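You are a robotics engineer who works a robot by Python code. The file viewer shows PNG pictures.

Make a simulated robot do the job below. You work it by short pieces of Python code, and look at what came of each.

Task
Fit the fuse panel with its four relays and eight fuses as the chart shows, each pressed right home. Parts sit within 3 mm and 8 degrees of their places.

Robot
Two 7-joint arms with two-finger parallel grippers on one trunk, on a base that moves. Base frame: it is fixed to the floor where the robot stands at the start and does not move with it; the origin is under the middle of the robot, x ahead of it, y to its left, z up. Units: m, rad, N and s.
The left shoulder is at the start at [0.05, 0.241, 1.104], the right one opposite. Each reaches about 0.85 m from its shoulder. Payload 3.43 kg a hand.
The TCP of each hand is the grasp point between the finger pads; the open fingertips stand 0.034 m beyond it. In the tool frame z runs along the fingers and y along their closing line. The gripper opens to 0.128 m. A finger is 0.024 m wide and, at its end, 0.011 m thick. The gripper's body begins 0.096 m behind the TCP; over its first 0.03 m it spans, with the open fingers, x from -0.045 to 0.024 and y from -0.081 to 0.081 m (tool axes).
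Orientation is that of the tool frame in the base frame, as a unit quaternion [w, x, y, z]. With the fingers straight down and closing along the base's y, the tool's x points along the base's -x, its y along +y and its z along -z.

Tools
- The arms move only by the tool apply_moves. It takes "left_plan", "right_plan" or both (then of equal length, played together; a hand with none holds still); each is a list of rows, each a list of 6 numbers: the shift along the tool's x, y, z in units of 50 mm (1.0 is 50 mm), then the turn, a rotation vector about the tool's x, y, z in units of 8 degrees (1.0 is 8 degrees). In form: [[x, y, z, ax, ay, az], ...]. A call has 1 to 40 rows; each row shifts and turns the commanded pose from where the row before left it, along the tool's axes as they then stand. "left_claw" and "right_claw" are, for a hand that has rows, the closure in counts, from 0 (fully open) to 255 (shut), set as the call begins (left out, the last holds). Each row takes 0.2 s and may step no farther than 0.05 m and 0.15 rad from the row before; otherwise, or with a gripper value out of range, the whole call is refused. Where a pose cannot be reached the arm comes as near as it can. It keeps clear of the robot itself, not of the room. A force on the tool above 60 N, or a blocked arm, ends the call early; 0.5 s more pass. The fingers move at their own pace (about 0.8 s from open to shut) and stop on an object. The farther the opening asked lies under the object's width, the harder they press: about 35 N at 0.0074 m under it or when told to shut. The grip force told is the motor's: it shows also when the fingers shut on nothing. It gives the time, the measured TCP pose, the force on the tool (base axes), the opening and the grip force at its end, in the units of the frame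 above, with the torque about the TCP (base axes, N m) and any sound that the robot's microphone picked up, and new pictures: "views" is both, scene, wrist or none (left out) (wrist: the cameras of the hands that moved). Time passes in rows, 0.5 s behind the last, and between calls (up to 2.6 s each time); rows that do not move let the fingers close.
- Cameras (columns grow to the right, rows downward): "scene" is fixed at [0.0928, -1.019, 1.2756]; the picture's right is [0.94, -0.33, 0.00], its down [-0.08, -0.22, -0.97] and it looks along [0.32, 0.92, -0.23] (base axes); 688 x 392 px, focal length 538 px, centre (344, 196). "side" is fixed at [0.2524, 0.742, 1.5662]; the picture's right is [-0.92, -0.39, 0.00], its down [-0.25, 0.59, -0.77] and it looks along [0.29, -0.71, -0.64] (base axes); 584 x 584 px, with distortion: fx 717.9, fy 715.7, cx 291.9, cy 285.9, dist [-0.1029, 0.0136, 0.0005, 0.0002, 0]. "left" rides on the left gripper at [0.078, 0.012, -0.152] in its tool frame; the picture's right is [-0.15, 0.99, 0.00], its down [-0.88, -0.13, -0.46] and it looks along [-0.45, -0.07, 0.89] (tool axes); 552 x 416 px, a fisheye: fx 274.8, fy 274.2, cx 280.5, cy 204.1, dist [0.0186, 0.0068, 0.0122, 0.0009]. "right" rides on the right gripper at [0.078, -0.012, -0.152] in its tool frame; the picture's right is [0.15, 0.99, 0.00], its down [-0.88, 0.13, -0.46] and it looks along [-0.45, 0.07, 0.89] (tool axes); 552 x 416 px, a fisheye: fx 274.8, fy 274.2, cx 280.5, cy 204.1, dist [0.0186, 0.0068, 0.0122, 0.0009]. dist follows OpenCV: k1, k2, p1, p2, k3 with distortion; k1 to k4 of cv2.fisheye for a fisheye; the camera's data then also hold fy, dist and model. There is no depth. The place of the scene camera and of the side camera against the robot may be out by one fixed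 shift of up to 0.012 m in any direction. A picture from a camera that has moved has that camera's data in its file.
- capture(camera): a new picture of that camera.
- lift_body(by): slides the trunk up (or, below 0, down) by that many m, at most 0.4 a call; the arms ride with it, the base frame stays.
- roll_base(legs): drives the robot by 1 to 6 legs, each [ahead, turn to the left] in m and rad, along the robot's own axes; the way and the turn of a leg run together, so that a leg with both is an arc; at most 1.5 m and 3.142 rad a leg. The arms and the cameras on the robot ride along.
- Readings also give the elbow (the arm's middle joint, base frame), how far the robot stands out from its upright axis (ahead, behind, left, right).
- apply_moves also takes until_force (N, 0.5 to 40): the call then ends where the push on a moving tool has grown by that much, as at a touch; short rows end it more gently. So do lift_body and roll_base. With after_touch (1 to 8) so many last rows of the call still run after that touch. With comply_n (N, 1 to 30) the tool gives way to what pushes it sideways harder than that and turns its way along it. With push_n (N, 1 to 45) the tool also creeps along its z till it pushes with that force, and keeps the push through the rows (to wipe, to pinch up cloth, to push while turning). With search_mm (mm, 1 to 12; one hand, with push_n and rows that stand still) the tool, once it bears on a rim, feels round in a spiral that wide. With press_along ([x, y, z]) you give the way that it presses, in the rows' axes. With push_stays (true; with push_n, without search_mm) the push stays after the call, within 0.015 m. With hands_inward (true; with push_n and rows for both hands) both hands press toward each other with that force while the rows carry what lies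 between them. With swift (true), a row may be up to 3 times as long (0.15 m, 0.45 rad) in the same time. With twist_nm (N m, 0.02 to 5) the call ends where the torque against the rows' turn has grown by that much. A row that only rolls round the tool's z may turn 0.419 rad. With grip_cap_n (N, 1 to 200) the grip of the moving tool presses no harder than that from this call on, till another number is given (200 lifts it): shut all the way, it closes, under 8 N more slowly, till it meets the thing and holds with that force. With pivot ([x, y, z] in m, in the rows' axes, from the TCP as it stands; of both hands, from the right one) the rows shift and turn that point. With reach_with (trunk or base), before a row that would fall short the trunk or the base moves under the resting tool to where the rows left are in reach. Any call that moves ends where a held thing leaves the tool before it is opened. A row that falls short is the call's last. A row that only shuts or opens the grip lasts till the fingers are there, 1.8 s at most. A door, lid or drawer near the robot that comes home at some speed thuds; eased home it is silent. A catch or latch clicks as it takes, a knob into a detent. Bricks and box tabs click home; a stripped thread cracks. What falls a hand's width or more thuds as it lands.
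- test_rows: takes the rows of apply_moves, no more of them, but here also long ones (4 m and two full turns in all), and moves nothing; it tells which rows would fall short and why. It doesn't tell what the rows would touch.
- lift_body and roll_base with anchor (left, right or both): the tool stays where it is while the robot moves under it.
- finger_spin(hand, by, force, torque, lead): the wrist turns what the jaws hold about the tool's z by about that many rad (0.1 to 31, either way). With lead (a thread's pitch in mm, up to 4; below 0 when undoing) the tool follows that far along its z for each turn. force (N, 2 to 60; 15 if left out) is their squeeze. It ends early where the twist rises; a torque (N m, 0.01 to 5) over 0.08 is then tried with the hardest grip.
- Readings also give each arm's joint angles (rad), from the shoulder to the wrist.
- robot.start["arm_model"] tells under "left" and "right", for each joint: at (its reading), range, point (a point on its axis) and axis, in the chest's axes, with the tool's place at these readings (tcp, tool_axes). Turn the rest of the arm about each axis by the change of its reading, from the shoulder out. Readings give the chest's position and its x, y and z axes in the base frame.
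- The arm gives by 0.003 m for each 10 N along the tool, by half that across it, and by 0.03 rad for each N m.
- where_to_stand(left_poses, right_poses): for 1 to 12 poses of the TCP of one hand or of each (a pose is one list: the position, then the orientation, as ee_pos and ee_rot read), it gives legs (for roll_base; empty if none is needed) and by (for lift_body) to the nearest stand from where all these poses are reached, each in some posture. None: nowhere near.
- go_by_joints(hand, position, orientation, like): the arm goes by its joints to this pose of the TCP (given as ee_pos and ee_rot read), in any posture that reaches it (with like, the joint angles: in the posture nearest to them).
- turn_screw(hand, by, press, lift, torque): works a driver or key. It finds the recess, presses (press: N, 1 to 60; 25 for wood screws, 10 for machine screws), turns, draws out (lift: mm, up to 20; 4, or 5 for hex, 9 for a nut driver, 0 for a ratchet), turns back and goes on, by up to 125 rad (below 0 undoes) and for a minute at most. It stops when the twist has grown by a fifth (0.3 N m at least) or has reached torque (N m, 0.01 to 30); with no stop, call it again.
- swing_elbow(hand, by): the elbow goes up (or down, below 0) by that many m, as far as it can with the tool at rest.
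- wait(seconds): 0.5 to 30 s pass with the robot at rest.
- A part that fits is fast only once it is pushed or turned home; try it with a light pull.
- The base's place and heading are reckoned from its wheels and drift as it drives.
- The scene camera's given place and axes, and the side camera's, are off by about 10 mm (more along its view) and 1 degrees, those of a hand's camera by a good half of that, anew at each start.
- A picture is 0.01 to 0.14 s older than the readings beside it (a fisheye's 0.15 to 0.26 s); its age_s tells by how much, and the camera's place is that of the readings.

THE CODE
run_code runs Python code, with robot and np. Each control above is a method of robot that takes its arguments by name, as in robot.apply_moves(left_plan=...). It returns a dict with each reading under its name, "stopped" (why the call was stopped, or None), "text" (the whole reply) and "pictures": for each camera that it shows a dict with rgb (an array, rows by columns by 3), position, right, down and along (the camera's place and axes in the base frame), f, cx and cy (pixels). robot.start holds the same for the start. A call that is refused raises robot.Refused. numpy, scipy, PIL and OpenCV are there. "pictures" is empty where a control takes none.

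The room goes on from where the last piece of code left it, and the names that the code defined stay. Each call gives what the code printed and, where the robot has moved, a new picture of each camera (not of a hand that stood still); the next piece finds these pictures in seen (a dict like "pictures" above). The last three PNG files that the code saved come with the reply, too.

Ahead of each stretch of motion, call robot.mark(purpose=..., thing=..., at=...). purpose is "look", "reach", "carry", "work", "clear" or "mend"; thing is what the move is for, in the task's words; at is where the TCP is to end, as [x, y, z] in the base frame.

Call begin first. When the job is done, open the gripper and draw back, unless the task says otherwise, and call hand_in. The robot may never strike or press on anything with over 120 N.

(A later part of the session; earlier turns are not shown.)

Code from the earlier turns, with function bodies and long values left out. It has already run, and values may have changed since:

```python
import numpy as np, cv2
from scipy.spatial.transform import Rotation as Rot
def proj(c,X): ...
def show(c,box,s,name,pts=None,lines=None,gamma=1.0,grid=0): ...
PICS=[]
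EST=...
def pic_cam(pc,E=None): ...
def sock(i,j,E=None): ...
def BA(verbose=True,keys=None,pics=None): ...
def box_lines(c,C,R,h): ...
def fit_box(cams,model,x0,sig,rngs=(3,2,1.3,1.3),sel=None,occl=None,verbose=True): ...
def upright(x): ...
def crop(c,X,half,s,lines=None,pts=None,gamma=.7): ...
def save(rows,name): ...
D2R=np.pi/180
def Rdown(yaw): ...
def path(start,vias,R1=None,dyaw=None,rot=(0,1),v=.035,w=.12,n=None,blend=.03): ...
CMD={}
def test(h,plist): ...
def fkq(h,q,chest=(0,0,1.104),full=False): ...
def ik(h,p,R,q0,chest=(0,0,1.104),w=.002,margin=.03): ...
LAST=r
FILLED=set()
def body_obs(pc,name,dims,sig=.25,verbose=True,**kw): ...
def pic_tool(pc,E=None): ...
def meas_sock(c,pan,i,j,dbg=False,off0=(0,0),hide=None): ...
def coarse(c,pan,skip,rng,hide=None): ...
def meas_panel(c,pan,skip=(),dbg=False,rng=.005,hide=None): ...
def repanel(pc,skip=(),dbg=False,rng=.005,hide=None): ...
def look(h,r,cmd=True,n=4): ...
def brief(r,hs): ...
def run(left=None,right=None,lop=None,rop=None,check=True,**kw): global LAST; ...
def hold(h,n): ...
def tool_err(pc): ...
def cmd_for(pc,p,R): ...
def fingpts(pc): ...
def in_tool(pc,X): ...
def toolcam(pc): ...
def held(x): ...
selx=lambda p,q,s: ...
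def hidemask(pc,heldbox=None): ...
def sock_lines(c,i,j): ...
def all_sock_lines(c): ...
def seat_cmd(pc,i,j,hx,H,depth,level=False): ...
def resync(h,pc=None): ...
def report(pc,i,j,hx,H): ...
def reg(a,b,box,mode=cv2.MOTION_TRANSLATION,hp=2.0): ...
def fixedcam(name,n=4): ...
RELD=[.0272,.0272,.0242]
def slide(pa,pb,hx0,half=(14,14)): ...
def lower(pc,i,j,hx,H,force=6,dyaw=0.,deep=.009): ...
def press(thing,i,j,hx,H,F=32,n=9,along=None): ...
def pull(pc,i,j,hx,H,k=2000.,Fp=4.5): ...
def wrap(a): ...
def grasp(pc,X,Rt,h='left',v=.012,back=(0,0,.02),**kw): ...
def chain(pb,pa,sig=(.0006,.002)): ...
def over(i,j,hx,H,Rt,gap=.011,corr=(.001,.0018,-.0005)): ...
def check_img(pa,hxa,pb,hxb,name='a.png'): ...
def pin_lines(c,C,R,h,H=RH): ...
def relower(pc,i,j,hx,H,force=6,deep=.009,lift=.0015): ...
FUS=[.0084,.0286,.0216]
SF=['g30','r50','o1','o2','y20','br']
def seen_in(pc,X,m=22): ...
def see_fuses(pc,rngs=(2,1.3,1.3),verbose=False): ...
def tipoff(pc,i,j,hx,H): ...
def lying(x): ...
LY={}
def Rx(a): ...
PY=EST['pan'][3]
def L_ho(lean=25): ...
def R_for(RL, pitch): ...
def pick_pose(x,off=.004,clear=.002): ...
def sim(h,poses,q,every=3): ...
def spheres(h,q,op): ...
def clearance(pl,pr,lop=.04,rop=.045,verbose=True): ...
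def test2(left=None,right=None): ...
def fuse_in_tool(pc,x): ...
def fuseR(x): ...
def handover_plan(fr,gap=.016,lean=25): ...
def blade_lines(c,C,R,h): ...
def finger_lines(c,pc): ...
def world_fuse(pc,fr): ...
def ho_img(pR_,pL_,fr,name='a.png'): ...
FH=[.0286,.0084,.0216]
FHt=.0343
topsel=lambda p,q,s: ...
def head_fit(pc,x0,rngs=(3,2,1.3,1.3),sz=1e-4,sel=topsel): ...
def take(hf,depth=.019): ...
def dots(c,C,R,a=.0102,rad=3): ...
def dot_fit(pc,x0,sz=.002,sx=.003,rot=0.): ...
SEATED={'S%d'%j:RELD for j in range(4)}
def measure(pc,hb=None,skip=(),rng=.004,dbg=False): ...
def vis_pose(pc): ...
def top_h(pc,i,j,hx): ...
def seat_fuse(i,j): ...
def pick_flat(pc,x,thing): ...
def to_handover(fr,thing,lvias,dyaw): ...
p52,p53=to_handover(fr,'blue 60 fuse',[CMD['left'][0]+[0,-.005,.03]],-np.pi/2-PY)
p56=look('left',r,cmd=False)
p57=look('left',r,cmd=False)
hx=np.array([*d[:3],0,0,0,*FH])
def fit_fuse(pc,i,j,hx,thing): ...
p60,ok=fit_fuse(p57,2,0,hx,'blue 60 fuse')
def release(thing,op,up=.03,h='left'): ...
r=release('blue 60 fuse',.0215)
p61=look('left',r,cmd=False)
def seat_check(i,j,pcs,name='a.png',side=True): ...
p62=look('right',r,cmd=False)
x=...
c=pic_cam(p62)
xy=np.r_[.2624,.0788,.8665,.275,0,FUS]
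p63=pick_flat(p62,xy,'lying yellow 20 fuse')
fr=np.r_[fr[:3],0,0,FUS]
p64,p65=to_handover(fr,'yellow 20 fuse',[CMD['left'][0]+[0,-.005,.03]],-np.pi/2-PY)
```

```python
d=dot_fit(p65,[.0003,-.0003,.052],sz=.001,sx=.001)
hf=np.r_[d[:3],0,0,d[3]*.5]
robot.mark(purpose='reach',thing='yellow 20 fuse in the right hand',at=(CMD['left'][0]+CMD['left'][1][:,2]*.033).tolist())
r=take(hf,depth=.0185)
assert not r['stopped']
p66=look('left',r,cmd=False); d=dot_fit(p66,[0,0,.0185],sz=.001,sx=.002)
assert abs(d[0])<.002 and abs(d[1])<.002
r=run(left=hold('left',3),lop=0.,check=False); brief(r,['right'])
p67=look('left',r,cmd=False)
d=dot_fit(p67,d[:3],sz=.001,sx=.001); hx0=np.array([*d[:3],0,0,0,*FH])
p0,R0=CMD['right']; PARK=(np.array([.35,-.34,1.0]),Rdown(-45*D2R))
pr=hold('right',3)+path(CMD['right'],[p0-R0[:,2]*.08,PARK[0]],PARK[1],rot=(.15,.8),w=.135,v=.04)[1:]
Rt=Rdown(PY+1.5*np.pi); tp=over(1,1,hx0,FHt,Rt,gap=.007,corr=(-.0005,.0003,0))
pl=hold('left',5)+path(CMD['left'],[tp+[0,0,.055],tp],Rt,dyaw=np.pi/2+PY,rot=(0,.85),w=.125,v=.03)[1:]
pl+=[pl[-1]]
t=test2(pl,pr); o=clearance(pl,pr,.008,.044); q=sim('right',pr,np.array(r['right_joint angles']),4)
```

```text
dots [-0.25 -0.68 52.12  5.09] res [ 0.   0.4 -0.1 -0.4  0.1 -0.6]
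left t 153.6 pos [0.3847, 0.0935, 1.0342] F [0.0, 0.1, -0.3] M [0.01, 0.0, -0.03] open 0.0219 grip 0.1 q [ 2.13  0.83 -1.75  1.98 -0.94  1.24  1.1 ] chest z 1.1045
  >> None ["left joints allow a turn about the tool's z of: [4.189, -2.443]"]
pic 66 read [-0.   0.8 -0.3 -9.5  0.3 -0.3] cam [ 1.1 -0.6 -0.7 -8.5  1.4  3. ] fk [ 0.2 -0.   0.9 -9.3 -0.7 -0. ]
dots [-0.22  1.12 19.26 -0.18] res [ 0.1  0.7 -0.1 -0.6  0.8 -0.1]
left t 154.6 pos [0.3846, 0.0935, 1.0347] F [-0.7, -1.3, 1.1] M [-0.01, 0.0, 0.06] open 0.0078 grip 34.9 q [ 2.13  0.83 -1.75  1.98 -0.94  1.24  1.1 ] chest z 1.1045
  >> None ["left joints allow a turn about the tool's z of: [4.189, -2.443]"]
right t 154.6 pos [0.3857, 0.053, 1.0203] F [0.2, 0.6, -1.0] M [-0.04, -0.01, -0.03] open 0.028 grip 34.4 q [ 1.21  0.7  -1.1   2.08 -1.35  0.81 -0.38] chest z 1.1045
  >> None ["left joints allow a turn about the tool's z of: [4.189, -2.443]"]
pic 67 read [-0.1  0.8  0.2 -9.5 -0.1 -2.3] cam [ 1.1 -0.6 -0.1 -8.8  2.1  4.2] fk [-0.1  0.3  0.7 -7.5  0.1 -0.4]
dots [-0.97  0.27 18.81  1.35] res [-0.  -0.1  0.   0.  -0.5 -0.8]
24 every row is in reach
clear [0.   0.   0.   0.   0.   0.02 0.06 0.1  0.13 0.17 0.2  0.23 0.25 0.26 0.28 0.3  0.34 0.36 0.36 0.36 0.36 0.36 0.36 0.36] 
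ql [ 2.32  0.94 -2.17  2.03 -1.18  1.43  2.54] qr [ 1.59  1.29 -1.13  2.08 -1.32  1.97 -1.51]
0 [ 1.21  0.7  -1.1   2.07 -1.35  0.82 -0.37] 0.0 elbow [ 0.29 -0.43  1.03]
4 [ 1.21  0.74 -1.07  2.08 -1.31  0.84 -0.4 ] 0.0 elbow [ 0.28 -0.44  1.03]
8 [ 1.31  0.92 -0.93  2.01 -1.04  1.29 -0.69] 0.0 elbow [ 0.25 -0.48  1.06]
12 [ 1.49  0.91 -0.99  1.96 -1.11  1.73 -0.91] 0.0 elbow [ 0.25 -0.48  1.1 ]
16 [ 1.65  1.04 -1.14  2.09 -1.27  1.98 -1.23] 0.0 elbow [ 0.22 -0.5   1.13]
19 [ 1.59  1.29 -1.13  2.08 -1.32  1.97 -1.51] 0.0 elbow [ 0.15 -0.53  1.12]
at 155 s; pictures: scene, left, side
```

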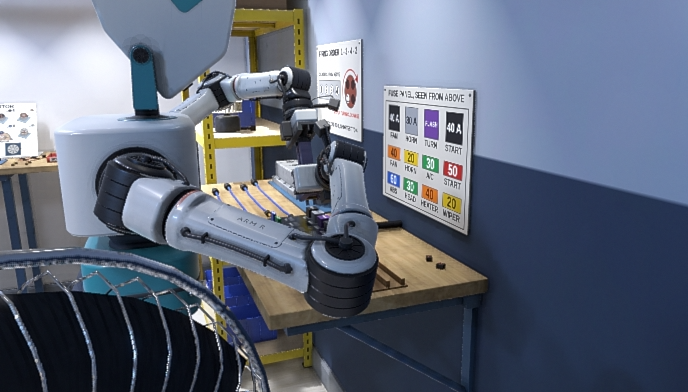

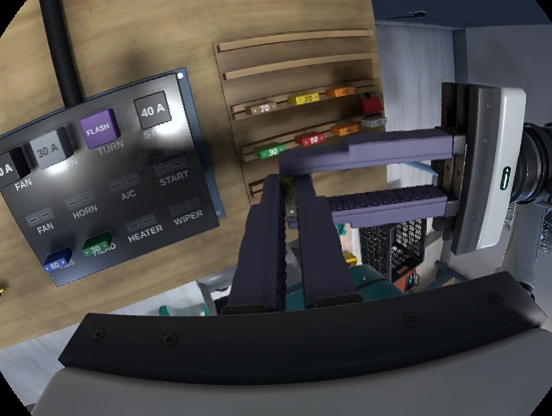

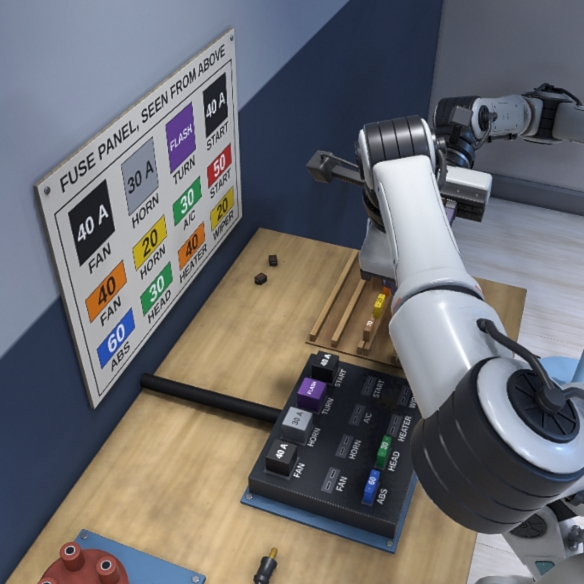

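```python
PARK=(np.array([.48,-.335,.98]),Rdown(-10*D2R))
pr=hold('right',3)+path(CMD['right'],[p0-R0[:,2]*.08,PARK[0]],PARK[1],rot=(.15,.9),w=.135,v=.04)[1:]
q=np.array(r['right_joint angles']); el=[]
for p_,R_ in pr:
    q,e=ik('right',p_,R_,q); el.append(fkq('right',q,full=True)[2][3])
el=np.array(el); print(el.min(0),el[-1]); assert el[:,1].min()>-.5 and el[:,0].min()>.2
robot.mark(purpose='carry',thing='yellow 20 fuse',at=(sock(1,1)+[0,0,.04]).tolist())
r=run(left=pl,right=pr,rop=.044); print(r['right_elbow'])
p68=look('left',r,cmd=False)
d=dot_fit(p68,hx0[:3],sz=.001,sx=.001); hx=np.array([*d[:3],0,0,0,*FH])
measure(p68,held(hx)); report(p68,1,1,hx,FHt)
check_img(p67,hx0,p68,hx)
```

```text
[ 0.2434 -0.4842  1.0254] [ 0.2434 -0.4842  1.1057]
left t 159.7 pos [0.3944, 0.2539, 0.9569] F [0.7, 0.0, 0.5] M [-0.01, -0.02, 0.01] open 0.0078 grip 34.9 q [ 2.33  0.94 -2.18  2.03 -1.18  1.42  2.52] chest z 1.1036
right t 159.7 pos [0.4797, -0.3351, 0.9781] F [0.3, 0.4, 0.3] M [0.01, 0.05, -0.01] open 0.0438 grip 0.0 q [ 1.67  0.99 -1.36  1.6  -1.5   1.86 -2.33] chest z 1.1036
  >> None ["left joints allow a turn about the tool's z of: [5.585, -0.524]", "right joints allow a turn about the tool's z of: [5.236, -0.524]"]
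[0.2353, -0.4906, 1.1259]
pic 68 read [ 1.3  0.2 -1.1 -7.1  1.3  2.6] cam [ 1.5 -1.7 -1.4 -6.4 -0.4  1.8] fk [ 2.   1.  -1.2 -8.1 -0.3  0.6]
dots [-0.59  0.35 18.07 -0.44] res [-0.1 -0.8  0.1  0.7 -0.7  0.4]
sockets [] ['S0', 'S1', 'S2', 'F21', 'F20'] rms 0.3
tip-socket mm [1.16 0.33 8.05] yaw 0.01 tilt mrad [0.8 7.6]
at 160 s; pictures: scene, right, left, side, a.png
```

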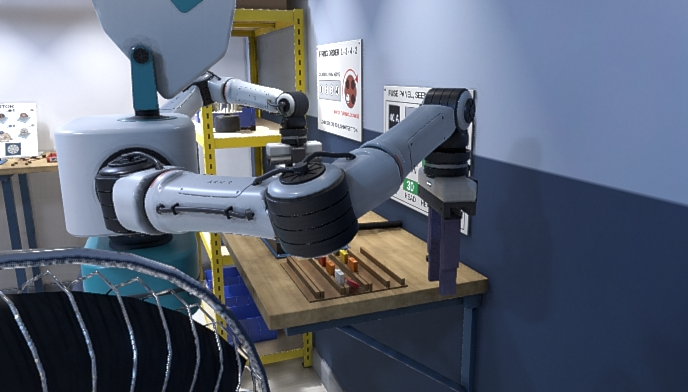

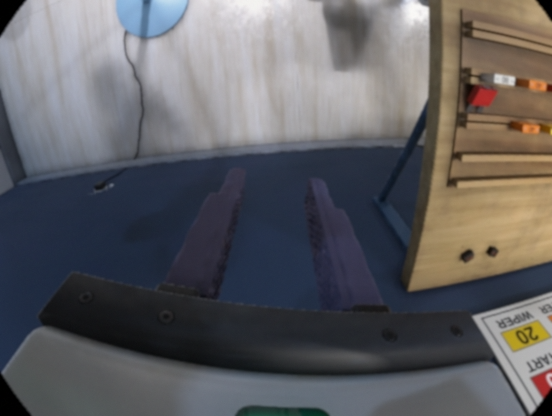

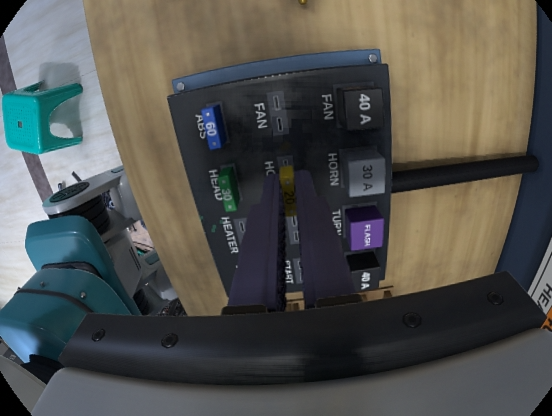

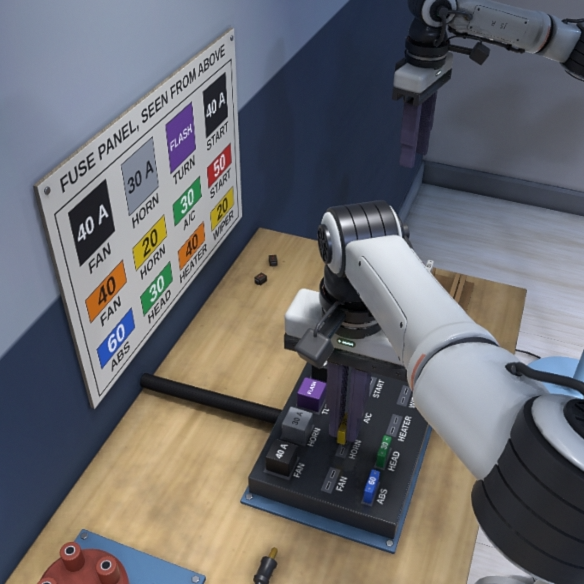

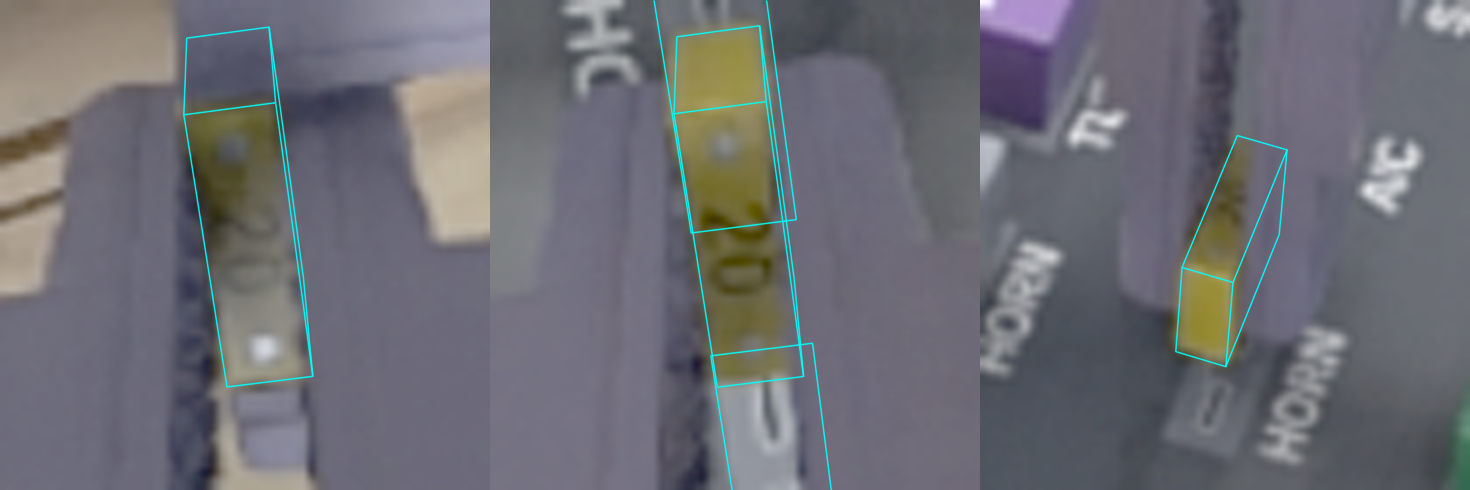

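```python
def fit_fuse(pc,i,j,hx,thing):
    q=lower(pc,i,j,hx,FHt,force=5); t=tipoff(q,i,j,hx,FHt)
    if t[2]>-.0026:
        if np.hypot(*t[:2])<.0006: print('ON RIM though centred'); return q,False
        q=relower(q,i,j,hx,FHt,force=5)
        if tipoff(q,i,j,hx,FHt)[2]>-.0026: print('STILL ON RIM'); return q,False
    a=press(thing,i,j,hx,FHt,F=28); ha=top_h(a,i,j,hx)
    if 'snap' not in LAST['text']: print('NO SNAP'); return a,False
    b=pull(a,i,j,hx,FHt,k=2060.,Fp=1.6); hb=top_h(b,i,j,hx)
    return b,abs(hb-ha)<.0005
hx[:3]=(hx[:3]+hx0[:3])/2
p71,ok=fit_fuse(p68,1,1,hx,'yellow 20 fuse'); print(ok)
if ok:
    FILLED.add((1,1)); r=release('yellow 20 fuse',.0215); seat_fuse(1,1)
```

```text
left t 162.4 pos [0.3938, 0.2538, 0.943] F [-0.6, -0.3, 0.1] M [0.01, -0.03, 0.0] open 0.0078 grip 34.9 q [ 2.3   0.95 -2.19  2.05 -1.21  1.39  2.54] chest z 1.1035
  >> stopped in row 10 (left hand): the force on the tool changed by as much as was asked; the commanded pose now lies on the row's line, as far along as the tool got ["left joints allow a turn about the tool's z of: [5.585, -0.524]", "stopped in row 10 (left hand): the force on the tool changed by as much as was asked; the commanded pose now lies on the row's line, as far along as the tool got"]
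pic 69 read [ 1.8  0.2  1.7 -7.  -4.4 -0.2] cam [ 3.2 -0.8  2.1 -8.9 -4.9  2.5] fk [ 1.3  1.2  1.6 -6.2 -4.8 -0.7]
sockets [] ['S0', 'S1', 'S2', 'F21', 'F20'] rms 0.32
tip-socket mm [ 0.36 -0.82 -6.28] yaw -0.03 tilt mrad [-3.9  8.5]
left t 164.3 pos [0.3946, 0.2535, 0.9366] F [-1.6, 3.5, 27.7] M [0.02, 0.15, 0.06] open 0.0078 grip 34.5 q [ 2.28  0.96 -2.2   2.06 -1.24  1.37  2.55] chest z 1.104
  >> None ["left joints allow a turn about the tool's z of: [5.585, -0.524]", 'heard: snap']
pic 70 read [  2.6  -0.1  -6.6  -5.4 -14.2  -0.2] cam [  0.9  -1.   -7.8  -7.5 -15.2   2.4] fk [  2.5  -1.5  -8.4  -8.6 -12.6   1.3]
sockets [] ['S0', 'S1', 'S2', 'F21', 'F20'] rms 0.35
tip-socket mm [  0.35  -0.88 -13.75] yaw 0.01 tilt mrad [-13.3   7.9]
top over panel mm [-0.09 -0.62 20.45]
left t 165.8 pos [0.3948, 0.2536, 0.9366] F [2.1, -1.5, -0.8] M [-0.04, -0.11, 0.04] open 0.0078 grip 34.4 q [ 2.28  0.96 -2.19  2.06 -1.23  1.38  2.55] chest z 1.1041
  >> None ["left joints allow a turn about the tool's z of: [5.585, -0.524]"]
pic 71 read [  2.8   0.  -20.8  -9.7 -10.1  -0.2] cam [  2.   -1.3 -21.7  -9.8 -10.2   2.3] fk [  1.1  -0.8 -21.1 -10.   -8.8   0.4]
sockets [] ['S0', 'S1', 'S2', 'F21', 'F20'] rms 0.36
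tip-socket mm [  0.39  -0.85 -13.56] yaw -0.01 tilt mrad [-8.6 10.2]
top over panel mm [ 0.12 -0.48 20.7 ]
True
left t 168.0 pos [0.3932, 0.2541, 0.9658] F [0.8, -0.9, -0.6] M [0.01, 0.0, -0.01] open 0.0216 grip 0.1 q [ 2.33  0.95 -2.15  2.03 -1.17  1.45  2.53] chest z 1.1042
  >> None ["left joints allow a turn about the tool's z of: [5.585, -0.524]"]
at 168 s; pictures: scene, left, side
```

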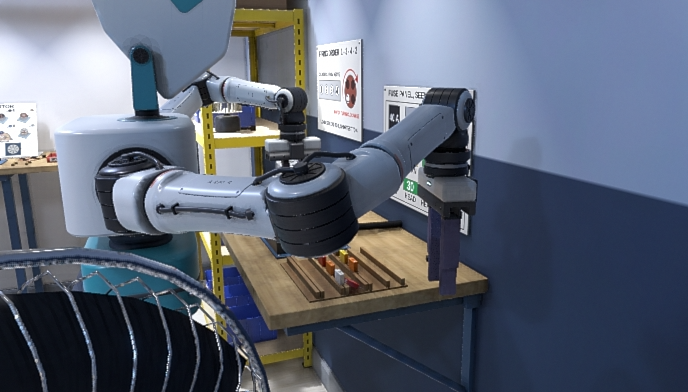

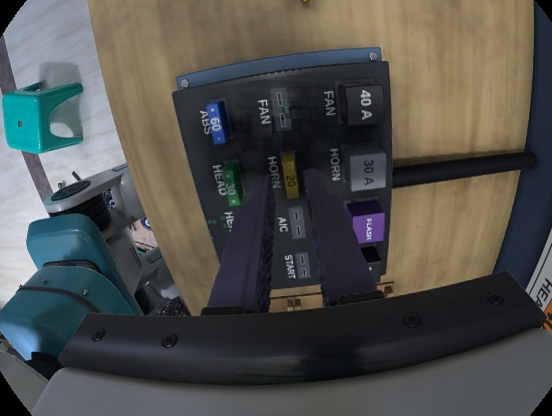

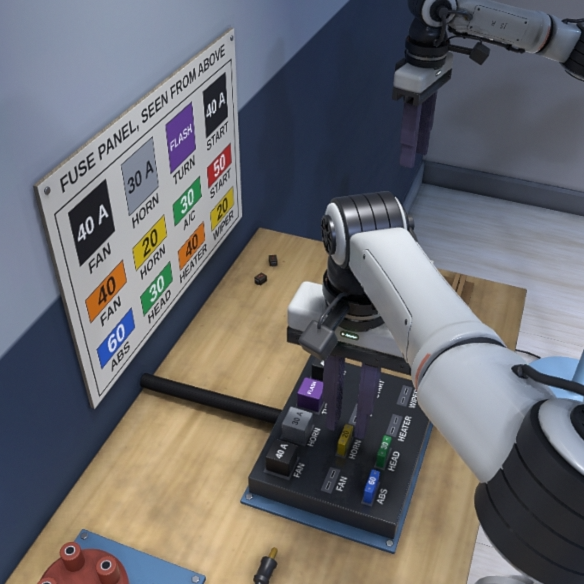

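```python
p72=look('left',r,cmd=False); measure(p72); row=seat_check(1,1,[p72,p72])
CMD['left']=p72['pose']
YF=PY+np.pi/2
def reach_fuse(n,thing,dyaw=None,corr=(.0005,.0015,0)):
    b=EST[('body',n)]; Rt=Rdown(YF); tp=b[:3]+[0,0,.034+.014]+corr; p0=CMD['left'][0]
    robot.mark(purpose='reach',thing=thing,at=(tp-[0,0,.03]).tolist())
    pp=path(CMD['left'],[p0+[0,-.01,.014],[tp[0],tp[1]+.01,.982],tp],Rt,dyaw=dyaw,rot=(.02,.9),v=.042,w=.138)
    o=clearance(pp[::3]+pp[-1:],[CMD['right']],.02,.044); assert min(o)>.025
    run(left=pp+[pp[-1]],lop=.0215)
    pc=look('left',LAST,cmd=False); body_obs(pc,n,FUS,sig=.3,rngs=(4,2,1.3)); BA(False,keys=[('pose',pc['id'])],pics=[pc])
    print(see_fuses(pc)); body_obs(pc,n,FUS,sig=.3,rngs=(2,1.3)); BA(False)
    t=in_tool(pc,EST[('body',n)][:3]); d=dot_fit(pc,t,sz=.001,sx=.002); print('in tool',t*1e3,EST[('body',n)])
    ct=toolcam(pc); save([[crop(ct,d[:3],35,8,box_lines(ct,*held(np.r_[d[:3],0,0,0,FH])),gamma=.5),crop(ct,d[:3],35,8,gamma=.5)]],'a.png')
    return pc,d
p73,d=reach_fuse('o2','orange 40 fuse in the rack',dyaw=-np.pi)
```

```text
pic 72 read [ 1.2  0.5 -0.3 -5.6 -2.9 -0.2] cam [ 0.6  0.   0.4 -4.4 -2.8  3.1] fk [-0.4 -0.1  1.2 -4.7 -0.8  0.5]
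sockets [(1, 2), (1, 3)] ['S0', 'S1', 'F20', 'F11'] rms 0.39
(1, 1) top-socket mm [ 0.04  0.17 21.51] yaw 0.2
clear [0.36 0.36 0.35 0.31 0.28 0.26 0.21 0.16 0.11 0.08] 
ql [ 1.87  0.03 -1.68  1.4  -1.26  1.52 -0.2 ] qr [ 1.68  0.98 -1.36  1.6  -1.5   1.86 -2.34]
left t 173.8 pos [0.434, -0.0564, 0.9475] F [0.2, 0.5, 0.4] M [-0.01, -0.02, -0.01] open 0.0216 grip 0.0 q [ 1.86  0.04 -1.67  1.4  -1.28  1.53 -0.19] chest z 1.1042
  >> None ["left joints allow a turn about the tool's z of: [2.793, -3.491]"]
pic 73 read [-0.5  0.4 -0.7 -1.4 -1.4 -3. ] cam [ 0.7 -0.8  0.2 -2.6  0.3  1.4] fk [-1.9 -1.   0.6 -1.9 -2.2 -0.8]
o2 73 [ 0.4  1.8  0.  12.6]
[]
o2 73 [ 0.   0.2  0.  12.6]
dots [-0.93 -0.86 48.77 -3.03] res [ 0.1  0.7 -0.1 -0.6  0.5 -0.2]
in tool [-0.5929 -0.7902 48.2248] [ 0.434  -0.058   0.9006  0.0431]
at 174 s; pictures: scene, left, side, a.png
```

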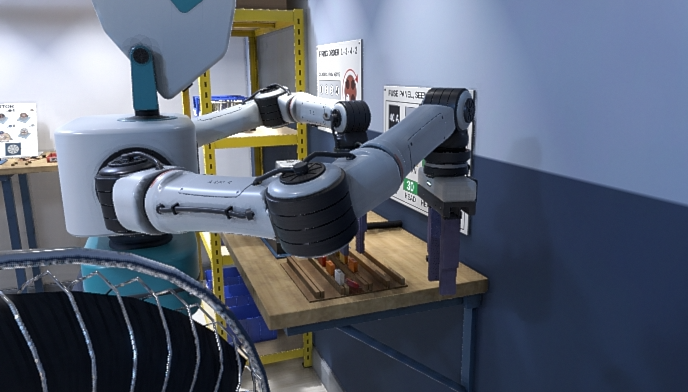

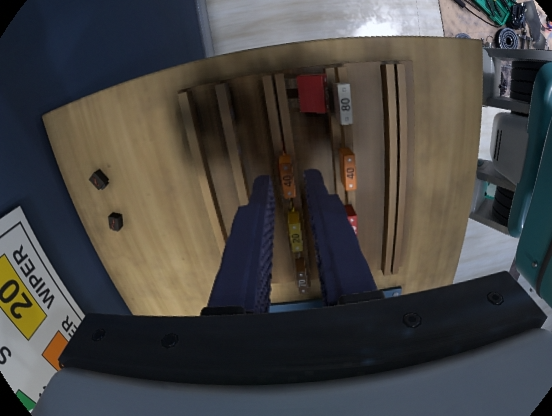

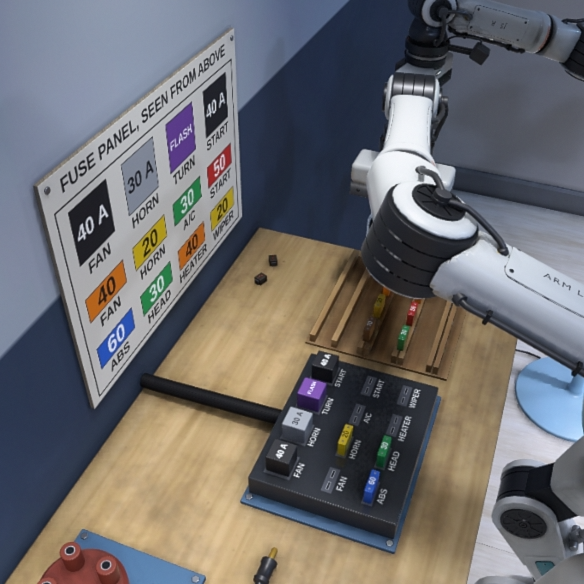

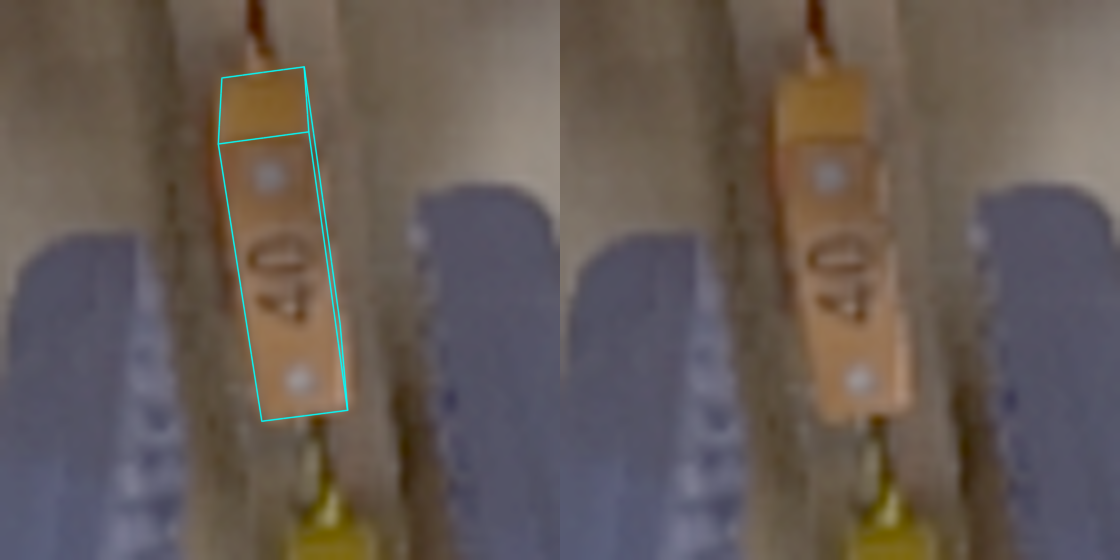

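```python
def grip_carry(pc,d,n,i,j,thing,corr=(0,.0005,0)):
    p0,R0=CMD['left']; tp=p0+R0@[d[0],d[1]-.0002,d[2]-.018]
    r=run(left=path(CMD['left'],[tp+[0,0,.018],tp],v=.012))
    r=run(left=hold('left',3),lop=0.,check=False); assert .006<r['left_opening']<.0095
    a=look('left',r,cmd=False); SF.remove(n)
    d0=dot_fit(a,[0,0,.018],sz=.0012,sx=.001); hx0=np.array([*d0[:3],0,0,0,*FH])
    robot.mark(purpose='carry',thing=thing,at=(sock(i,j)+[0,0,.04]).tolist())
    Rt=Rdown(YF); tp=over(i,j,hx0,FHt,Rt,gap=.007,corr=corr); p0=CMD['left'][0]
    pp=path(CMD['left'],[[p0[0],p0[1],.99],[tp[0],tp[1],.995],tp],Rt,v=.04,blend=.025)
    r=run(left=pp+[pp[-1]])
    b=look('left',r,cmd=False)
    d1=dot_fit(b,d0[:3],sz=.0012,sx=.0005); hx=np.array([*d1[:3],0,0,0,*FH])
    measure(b,held(hx)); report(b,i,j,hx,FHt); check_img(a,hx0,b,hx)
    return b,hx
p75,hx=grip_carry(p73,d,'o2',1,0,'orange 40 fuse')
```

```text
left t 175.0 pos [0.4344, -0.0562, 0.9186] F [-0.3, 0.2, -0.9] M [0.02, -0.02, 0.0] open 0.0216 grip 0.0 q [ 1.81  0.04 -1.7   1.42 -1.32  1.48 -0.18] chest z 1.1042
  >> None ["left joints allow a turn about the tool's z of: [2.793, -3.491]"]
left t 176.2 pos [0.4344, -0.0564, 0.9186] F [0.0, 0.4, 0.2] M [-0.01, -0.02, 0.01] open 0.0078 grip 34.8 q [ 1.81  0.04 -1.7   1.42 -1.32  1.48 -0.18] chest z 1.1042
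  >> None ["left joints allow a turn about the tool's z of: [2.793, -3.491]"]
pic 74 read [-1.2 -0.6  1.2 -1.4 -1.4 -0.2] cam [-0.6 -1.5  1.8 -2.9 -1.6  3.1] fk [-1.5 -1.4  1.9 -2.6 -1.1  1.1]
dots [ 0.1   0.31 17.8  -2.81] res [-0.  -0.2  0.   0.2 -0.2  0.1]
left t 179.4 pos [0.3954, 0.3033, 0.955] F [0.0, -0.3, -0.1] M [0.01, 0.02, 0.0] open 0.0078 grip 35.1 q [ 1.92  1.15 -1.69  2.01 -1.36  1.69 -0.68] chest z 1.1033
  >> None ["left joints allow a turn about the tool's z of: [2.269, -3.665]"]
pic 75 read [ 2.8  0.3 -2.  -2.8 -0.  -0.2] cam [ 2.3 -0.  -1.1  0.5  0.5  3.6] fk [ 1.9 -1.6 -2.2 -1.3 -0.9  0.4]
dots [-0.18  0.22 18.33 -0.59] res [ 0.1  0.7 -0.1 -0.8  0.4 -0.6]
sockets [(2, 2)] ['S0', 'S1', 'S2', 'F21', 'F20', 'F11'] rms 0.82
tip-socket mm [ 0.25 -0.62  6.85] yaw -0.07 tilt mrad [1.9 4.3]
at 179 s; pictures: scene, left, side, a.png
```

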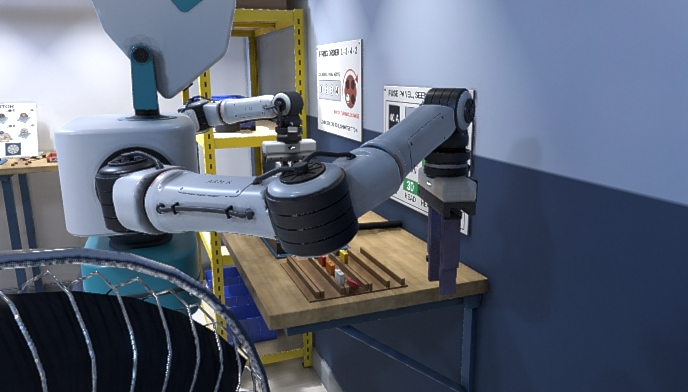

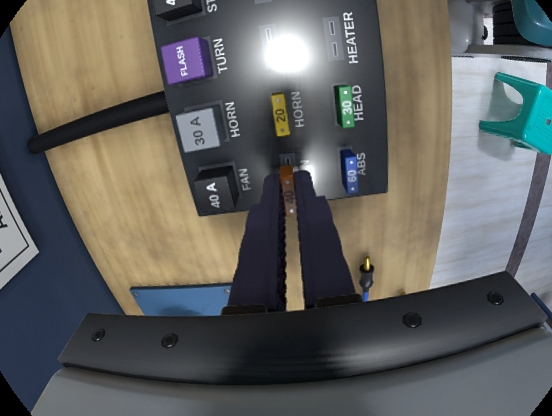

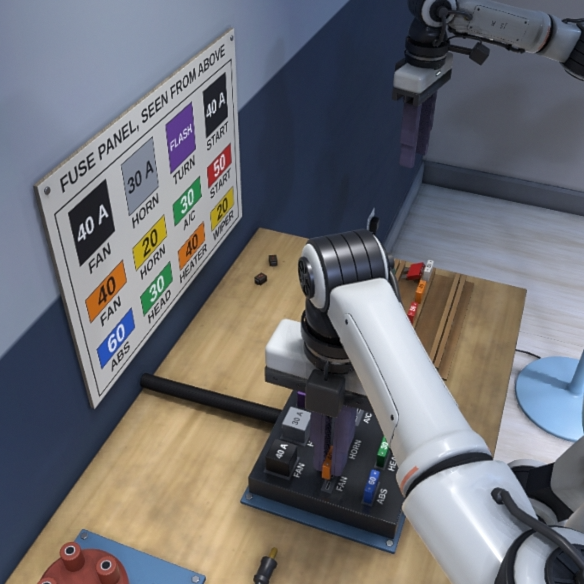

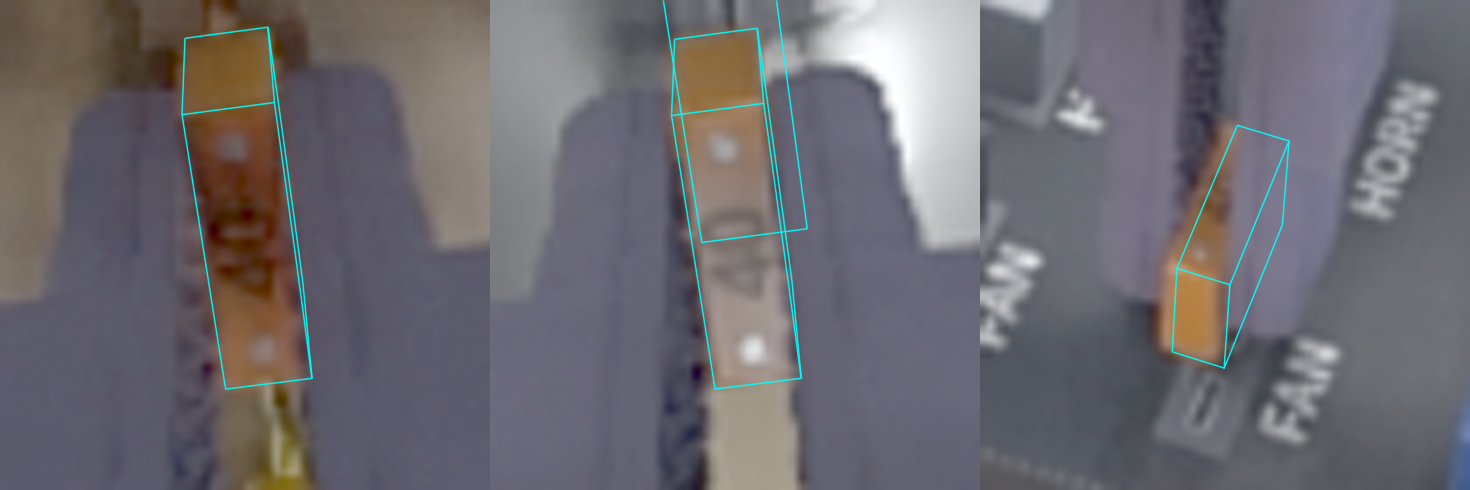

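```python
def overlay(pc,box=(150,0,420,250),s=4,name='b.png'):
    c=pic_cam(pc); L_=all_sock_lines(c)
    for n,dims in SEATED.items(): L_+=box_lines(c,*upright([*EST[('body',n)],*dims]))
    show(c,box,s,name,lines=L_,gamma=.6)
for k in range(2): measure(p75,held(hx)); report(p75,1,0,hx,FHt)
overlay(p75); check_img(p75,hx,p75,hx)
```

```text
sockets [(2, 2)] ['S0', 'S1', 'S2', 'F21', 'F20', 'F11'] rms 0.8
tip-socket mm [ 0.23 -0.46  7.45] yaw 0.0 tilt mrad [1.3 4.8]
sockets [(2, 2)] ['S0', 'S1', 'S2', 'F21', 'F20', 'F11'] rms 0.67
tip-socket mm [ 0.36 -0.46  7.87] yaw -0.02 tilt mrad [1.1 4.8]
at 179 s; pictures: b.png, a.png
```

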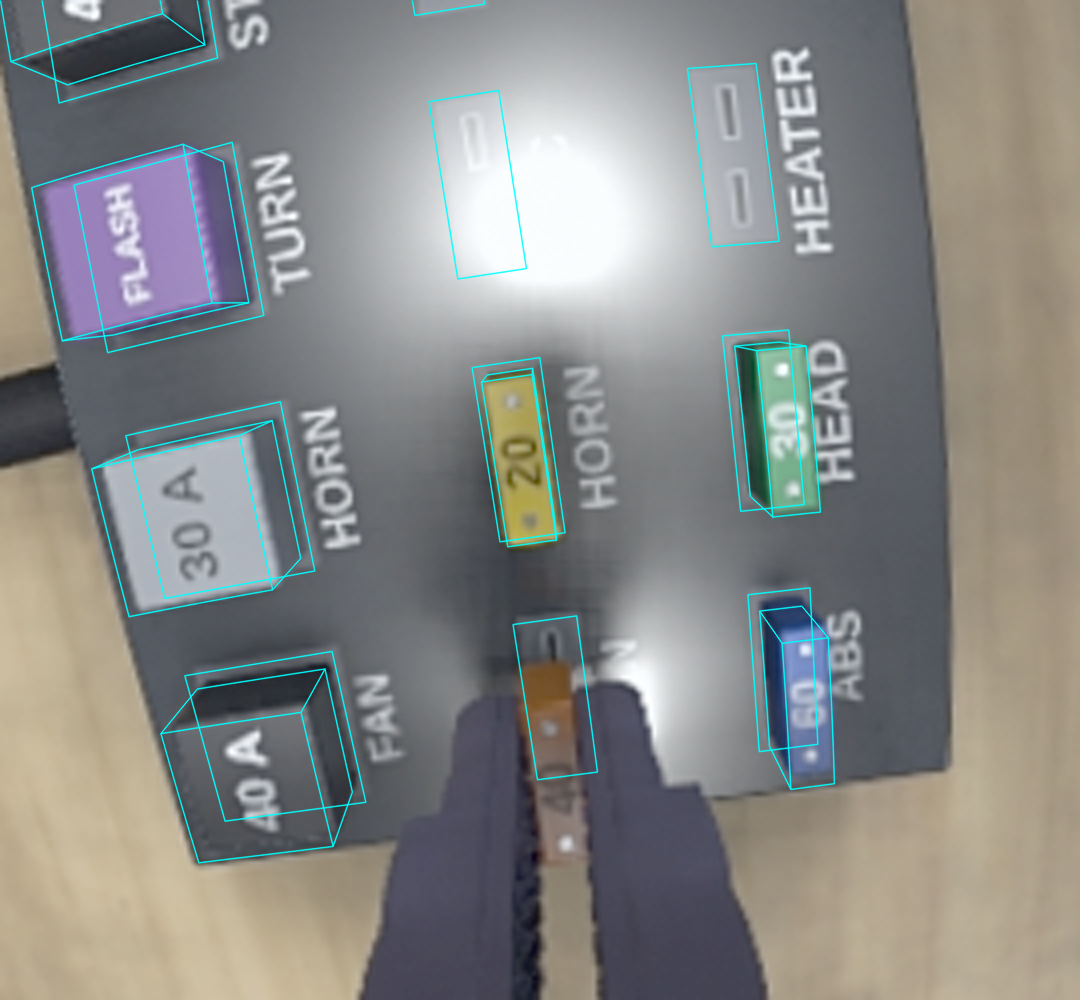

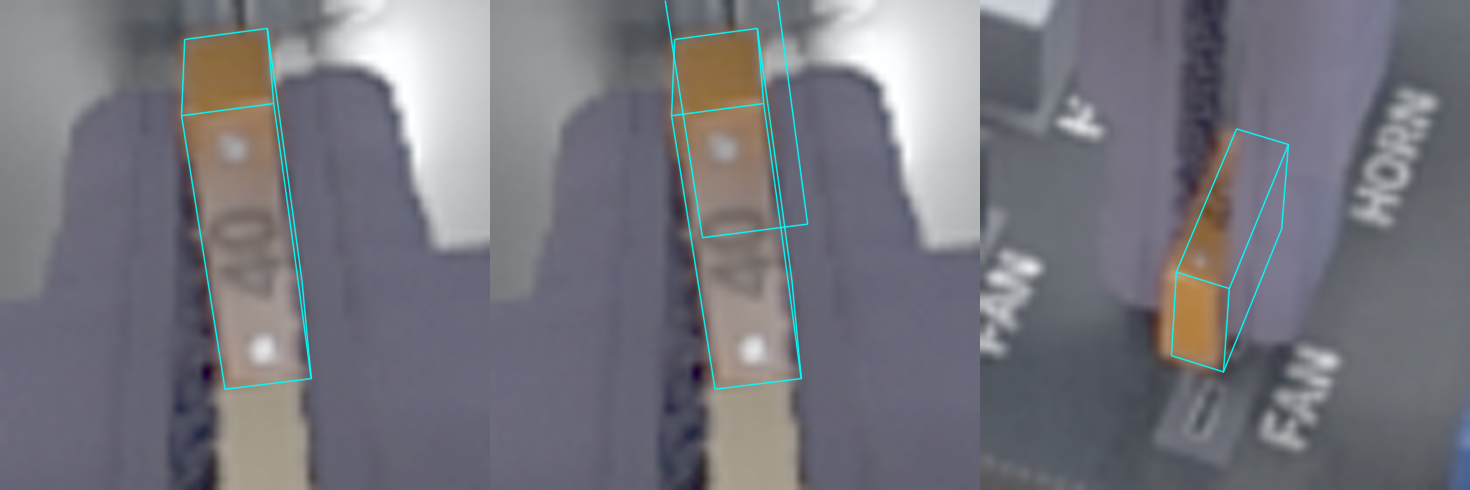

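```python
def finish(pc,i,j,hx,thing):
    q,ok=fit_fuse(pc,i,j,hx,thing); print('ok',ok)
    if ok:
        FILLED.add((i,j)); r=release(thing,.0215); seat_fuse(i,j)
        a=look('left',r,cmd=False); measure(a); save([seat_check(i,j,[a,a])],'b.png')
        CMD['left']=((a['pose'][0]+CMD['left'][0])/2,Rot.from_matrix([a['pose'][1],CMD['left'][1]]).mean().as_matrix())
    return ok
ok=finish(p75,1,0,hx,'orange 40 fuse')
if ok: pc,d=reach_fuse('o1','orange 40 fuse in the rack')
```

```text
left t 181.8 pos [0.393, 0.3032, 0.9444] F [0.0, 0.3, -1.6] M [0.01, 0.0, 0.02] open 0.0078 grip 34.6 q [ 1.9   1.17 -1.7   2.03 -1.38  1.67 -0.67] chest z 1.1032
  >> stopped in row 10 (left hand): the force on the tool changed by as much as was asked; the commanded pose now lies on the row's line, as far along as the tool got ["left joints allow a turn about the tool's z of: [2.269, -3.665]", "stopped in row 10 (left hand): the force on the tool changed by as much as was asked; the commanded pose now lies on the row's line, as far along as the tool got"]
pic 76 read [ 0.7 -0.2  4.3 -1.4 -1.4 -0.2] cam [-0.1 -0.6  4.  -0.8 -0.8  2.3] fk [-0.1 -1.1  2.9 -2.5  0.3  0.4]
sockets [(1, 2), (2, 2)] ['S0', 'S1', 'S2', 'F21', 'F20', 'F11'] rms 1.79
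tip-socket mm [-0.08  0.2  -5.4 ] yaw 0.01 tilt mrad [0.2 1.4]
left t 183.8 pos [0.3914, 0.3038, 0.9372] F [-3.2, 3.8, 28.5] M [0.02, 0.15, 0.02] open 0.0078 grip 34.7 q [ 1.87  1.17 -1.7   2.04 -1.4   1.65 -0.67] chest z 1.1044
  >> None ["left joints allow a turn about the tool's z of: [2.269, -3.665]", 'heard: snap']
pic 77 read [-0.9  0.4 -7.1  0.1 -5.7 -0.2] cam [ 1.5 -0.6 -8.2  0.2 -6.4  2.3] fk [-0.2 -1.2 -9.6 -2.5 -4.4  2.6]
sockets [(2, 2)] ['S0', 'S1', 'S2', 'F21', 'F20', 'F11'] rms 0.5
tip-socket mm [  0.02  -0.06 -13.71] yaw 0.05 tilt mrad [-4.8  1.7]
top over panel mm [-0.17 -0.   20.54]
left t 185.2 pos [0.3917, 0.3039, 0.9372] F [1.3, -0.1, -3.8] M [-0.07, -0.01, 0.02] open 0.0078 grip 34.7 q [ 1.87  1.17 -1.7   2.04 -1.4   1.65 -0.67] chest z 1.1043
  >> None ["left joints allow a turn about the tool's z of: [2.269, -3.665]"]
pic 78 read [ -0.6   0.5 -21.7  -2.8  -2.9  -0.2] cam [  2.1  -1.4 -23.1  -3.3  -1.5   2.3] fk [  0.7  -1.  -22.6  -2.4  -1.5  -0.5]
sockets [(2, 2)] ['S0', 'S1', 'S2', 'F21', 'F20', 'F11'] rms 0.35
tip-socket mm [  0.14  -0.1  -13.49] yaw -0.05 tilt mrad [-1.   3.5]
top over panel mm [ 0.1  -0.   20.91]
ok True
left t 187.0 pos [0.3935, 0.3024, 0.9659] F [-0.7, 0.1, -0.1] M [-0.02, -0.04, 0.0] open 0.0217 grip 0.1 q [ 1.92  1.15 -1.65  2.   -1.34  1.72 -0.68] chest z 1.1044
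  >> None ["left joints allow a turn about the tool's z of: [2.269, -3.665]"]
pic 79 read [ 1.2 -1.  -0.5 -2.8 -2.9 -0.2] cam [ 2.3  0.4  0.6 -3.  -2.3  0.8] fk [ 1.  -0.3 -0.4 -3.   0.1  1.3]
sockets [(2, 2)] ['S0', 'S1', 'S2', 'F21', 'F20', 'F11', 'F10'] rms 0.3
(1, 0) top-socket mm [ 0.15  0.06 21.66] yaw 0.0
clear [0.36 0.36 0.26 0.16 0.11 0.11] 
ql [ 1.87  0.06 -1.64  1.58 -1.27  1.52 -0.04] qr [ 1.68  0.98 -1.36  1.6  -1.5   1.86 -2.34]
left t 189.9 pos [0.3838, -0.0558, 0.9485] F [-0.2, -0.1, 0.1] M [0.01, 0.06, 0.0] open 0.0217 grip 0.1 q [ 1.87  0.07 -1.64  1.6  -1.27  1.51 -0.03] chest z 1.1062
  >> None ["left joints allow a turn about the tool's z of: [2.967, -3.491]"]
pic 80 read [-2.6  2.2  0.9 -1.4 -1.4 -0.2] cam [-0.   0.1  0.4 -2.2  0.3  5.2] fk [-3.   1.4  0.6 -1.   0.4 -1.6]
o1 80 [ 0.6  1.5  0.  23. ]
[]
o1 80 [ 0.   0.1  0.  22.4]
dots [ 1.3  -2.11 48.64  1.15] res [-0.  -0.3  0.   0.3 -0.3  0. ]
in tool [ 1.2414 -2.2704 48.933 ] [ 0.386  -0.0592  0.9002  0.0344]
at 190 s; pictures: scene, left, side, b.png, a.png
```

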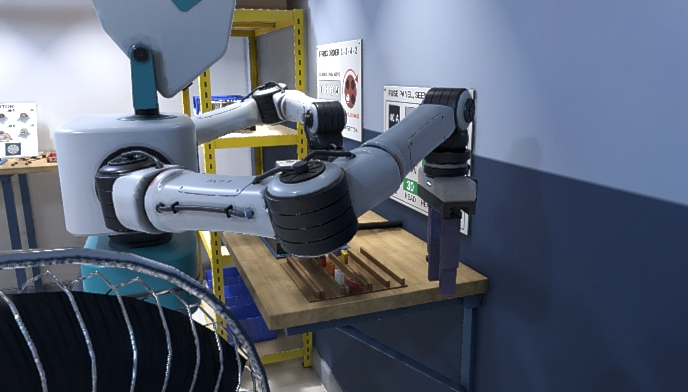

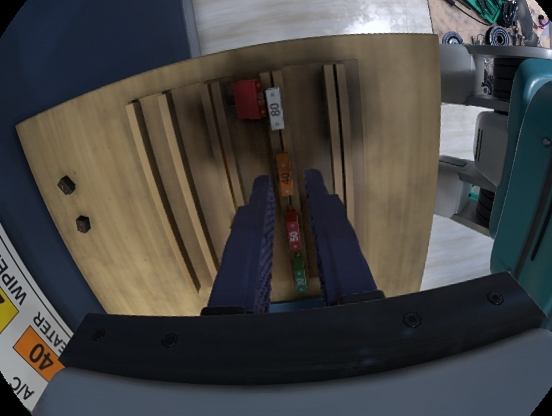

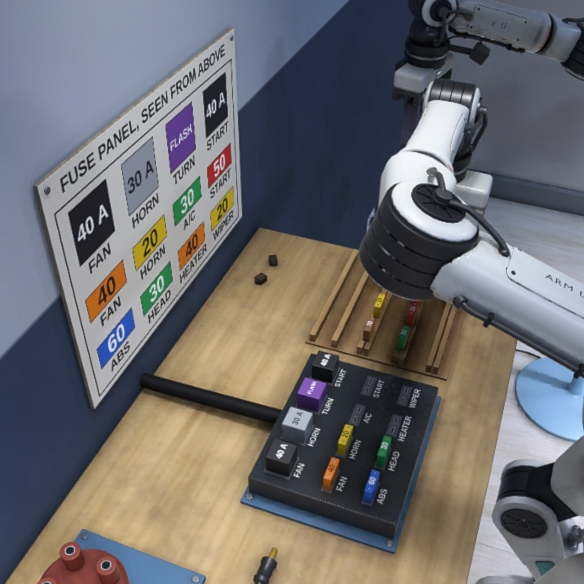

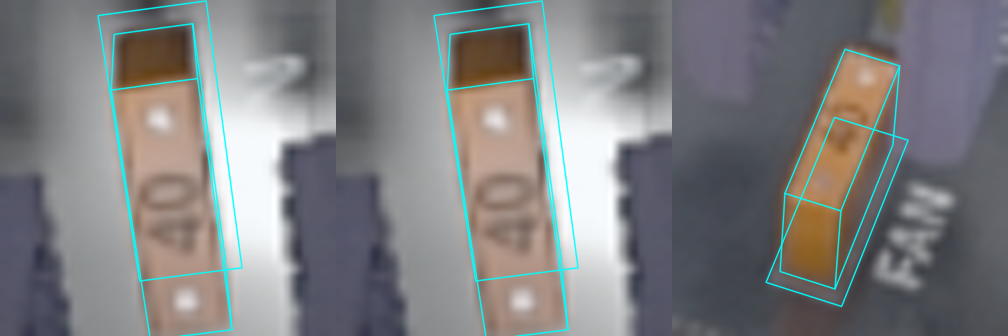

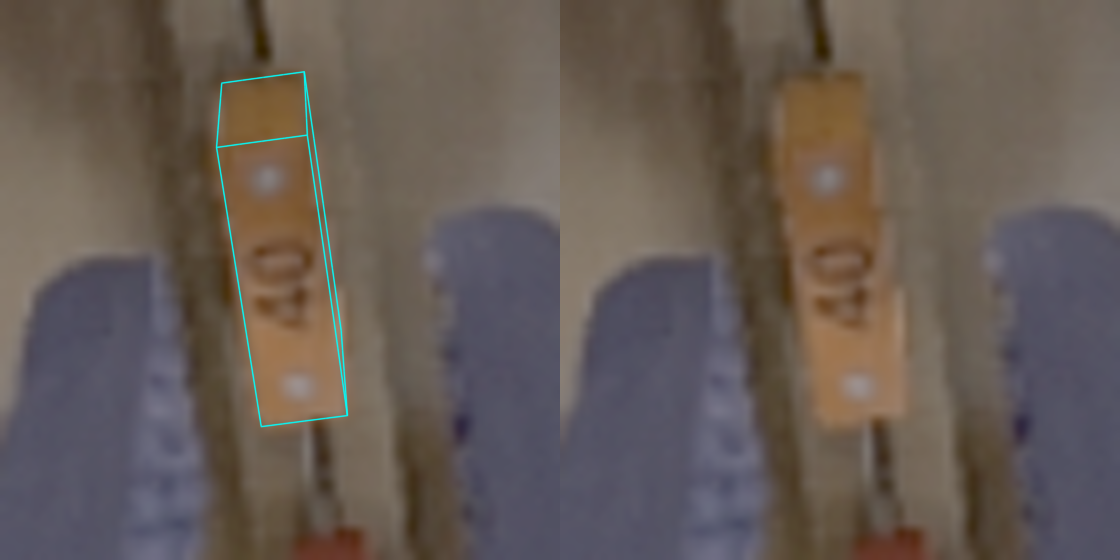

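```python
PICS[76]['obs'].pop(('s',1,2),None)
def fit_fuse(pc,i,j,hx,thing):
    q=lower(pc,i,j,hx,FHt,force=5); t=tipoff(q,i,j,hx,FHt)
    if t[2]>-.0026:
        if np.hypot(*t[:2])<.0006: print('ON RIM though centred'); return q,False
        q=relower(q,i,j,hx,FHt,force=5)
        if tipoff(q,i,j,hx,FHt)[2]>-.0026: print('STILL ON RIM'); return q,False
    a=press(thing,i,j,hx,FHt,F=28); ha=top_h(a,i,j,hx)
    if 'snap' not in LAST['text']: print('NO SNAP'); return a,False
    b=pull(a,i,j,hx,FHt,k=2120.,Fp=1.6); hb=top_h(b,i,j,hx)
    return b,abs(hb-ha)<.0005
pb,hx=grip_carry(pc,d,'o1',2,2,'orange 40 fuse'); overlay(pb,(130,30,420,320))
```

```text
left t 191.2 pos [0.3875, -0.0594, 0.9172] F [0.5, -0.3, 0.2] M [-0.03, 0.0, 0.02] open 0.0217 grip 0.1 q [ 1.82  0.06 -1.69  1.6  -1.32  1.46 -0.02] chest z 1.1062
  >> None ["left joints allow a turn about the tool's z of: [2.967, -3.491]"]
left t 192.8 pos [0.3875, -0.0594, 0.9172] F [0.0, 0.5, -0.3] M [0.02, 0.0, -0.01] open 0.0078 grip 34.9 q [ 1.82  0.06 -1.69  1.6  -1.32  1.46 -0.02] chest z 1.1062
  >> None ["left joints allow a turn about the tool's z of: [2.967, -3.491]"]
pic 81 read [-1.2 -0.2  0.3 -1.4 -1.4 -0.2] cam [-1.2 -0.5 -0.9 -3.3 -0.9  2.6] fk [-2.   0.7  0.8 -2.3 -0.9  0. ]
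dots [ -1.09   0.25  16.98 -11.48] res [-0.  -0.2  0.   0.1 -0.9 -1.1]
left t 195.4 pos [0.3483, 0.1997, 0.9547] F [0.1, -0.1, 0.0] M [0.01, 0.0, 0.01] open 0.0078 grip 35.0 q [ 1.91  0.94 -1.64  2.2  -1.29  1.62 -0.28] chest z 1.1052
  >> None ["left joints allow a turn about the tool's z of: [2.793, -3.316]"]
pic 82 read [-1.7 -0.7 -1.6 -1.4 -1.4 -0.2] cam [ 0.7 -0.4 -1.2 -0.4 -0.1  2.5] fk [-0.5 -0.6 -1.1 -1.6 -0.9  0.7]
dots [-1.38  0.38 18.01  0.11] res [ 0.1  1.  -0.1 -1.1  0.9 -0.6]
sockets [(1, 2), (1, 3), (2, 3)] ['S0', 'S1', 'S2', 'S3'] rms 0.45
tip-socket mm [-0.84 -0.88  7.64] yaw -0.09 tilt mrad [-1.1  0.3]
at 195 s; pictures: scene, left, side, a.png, b.png
```

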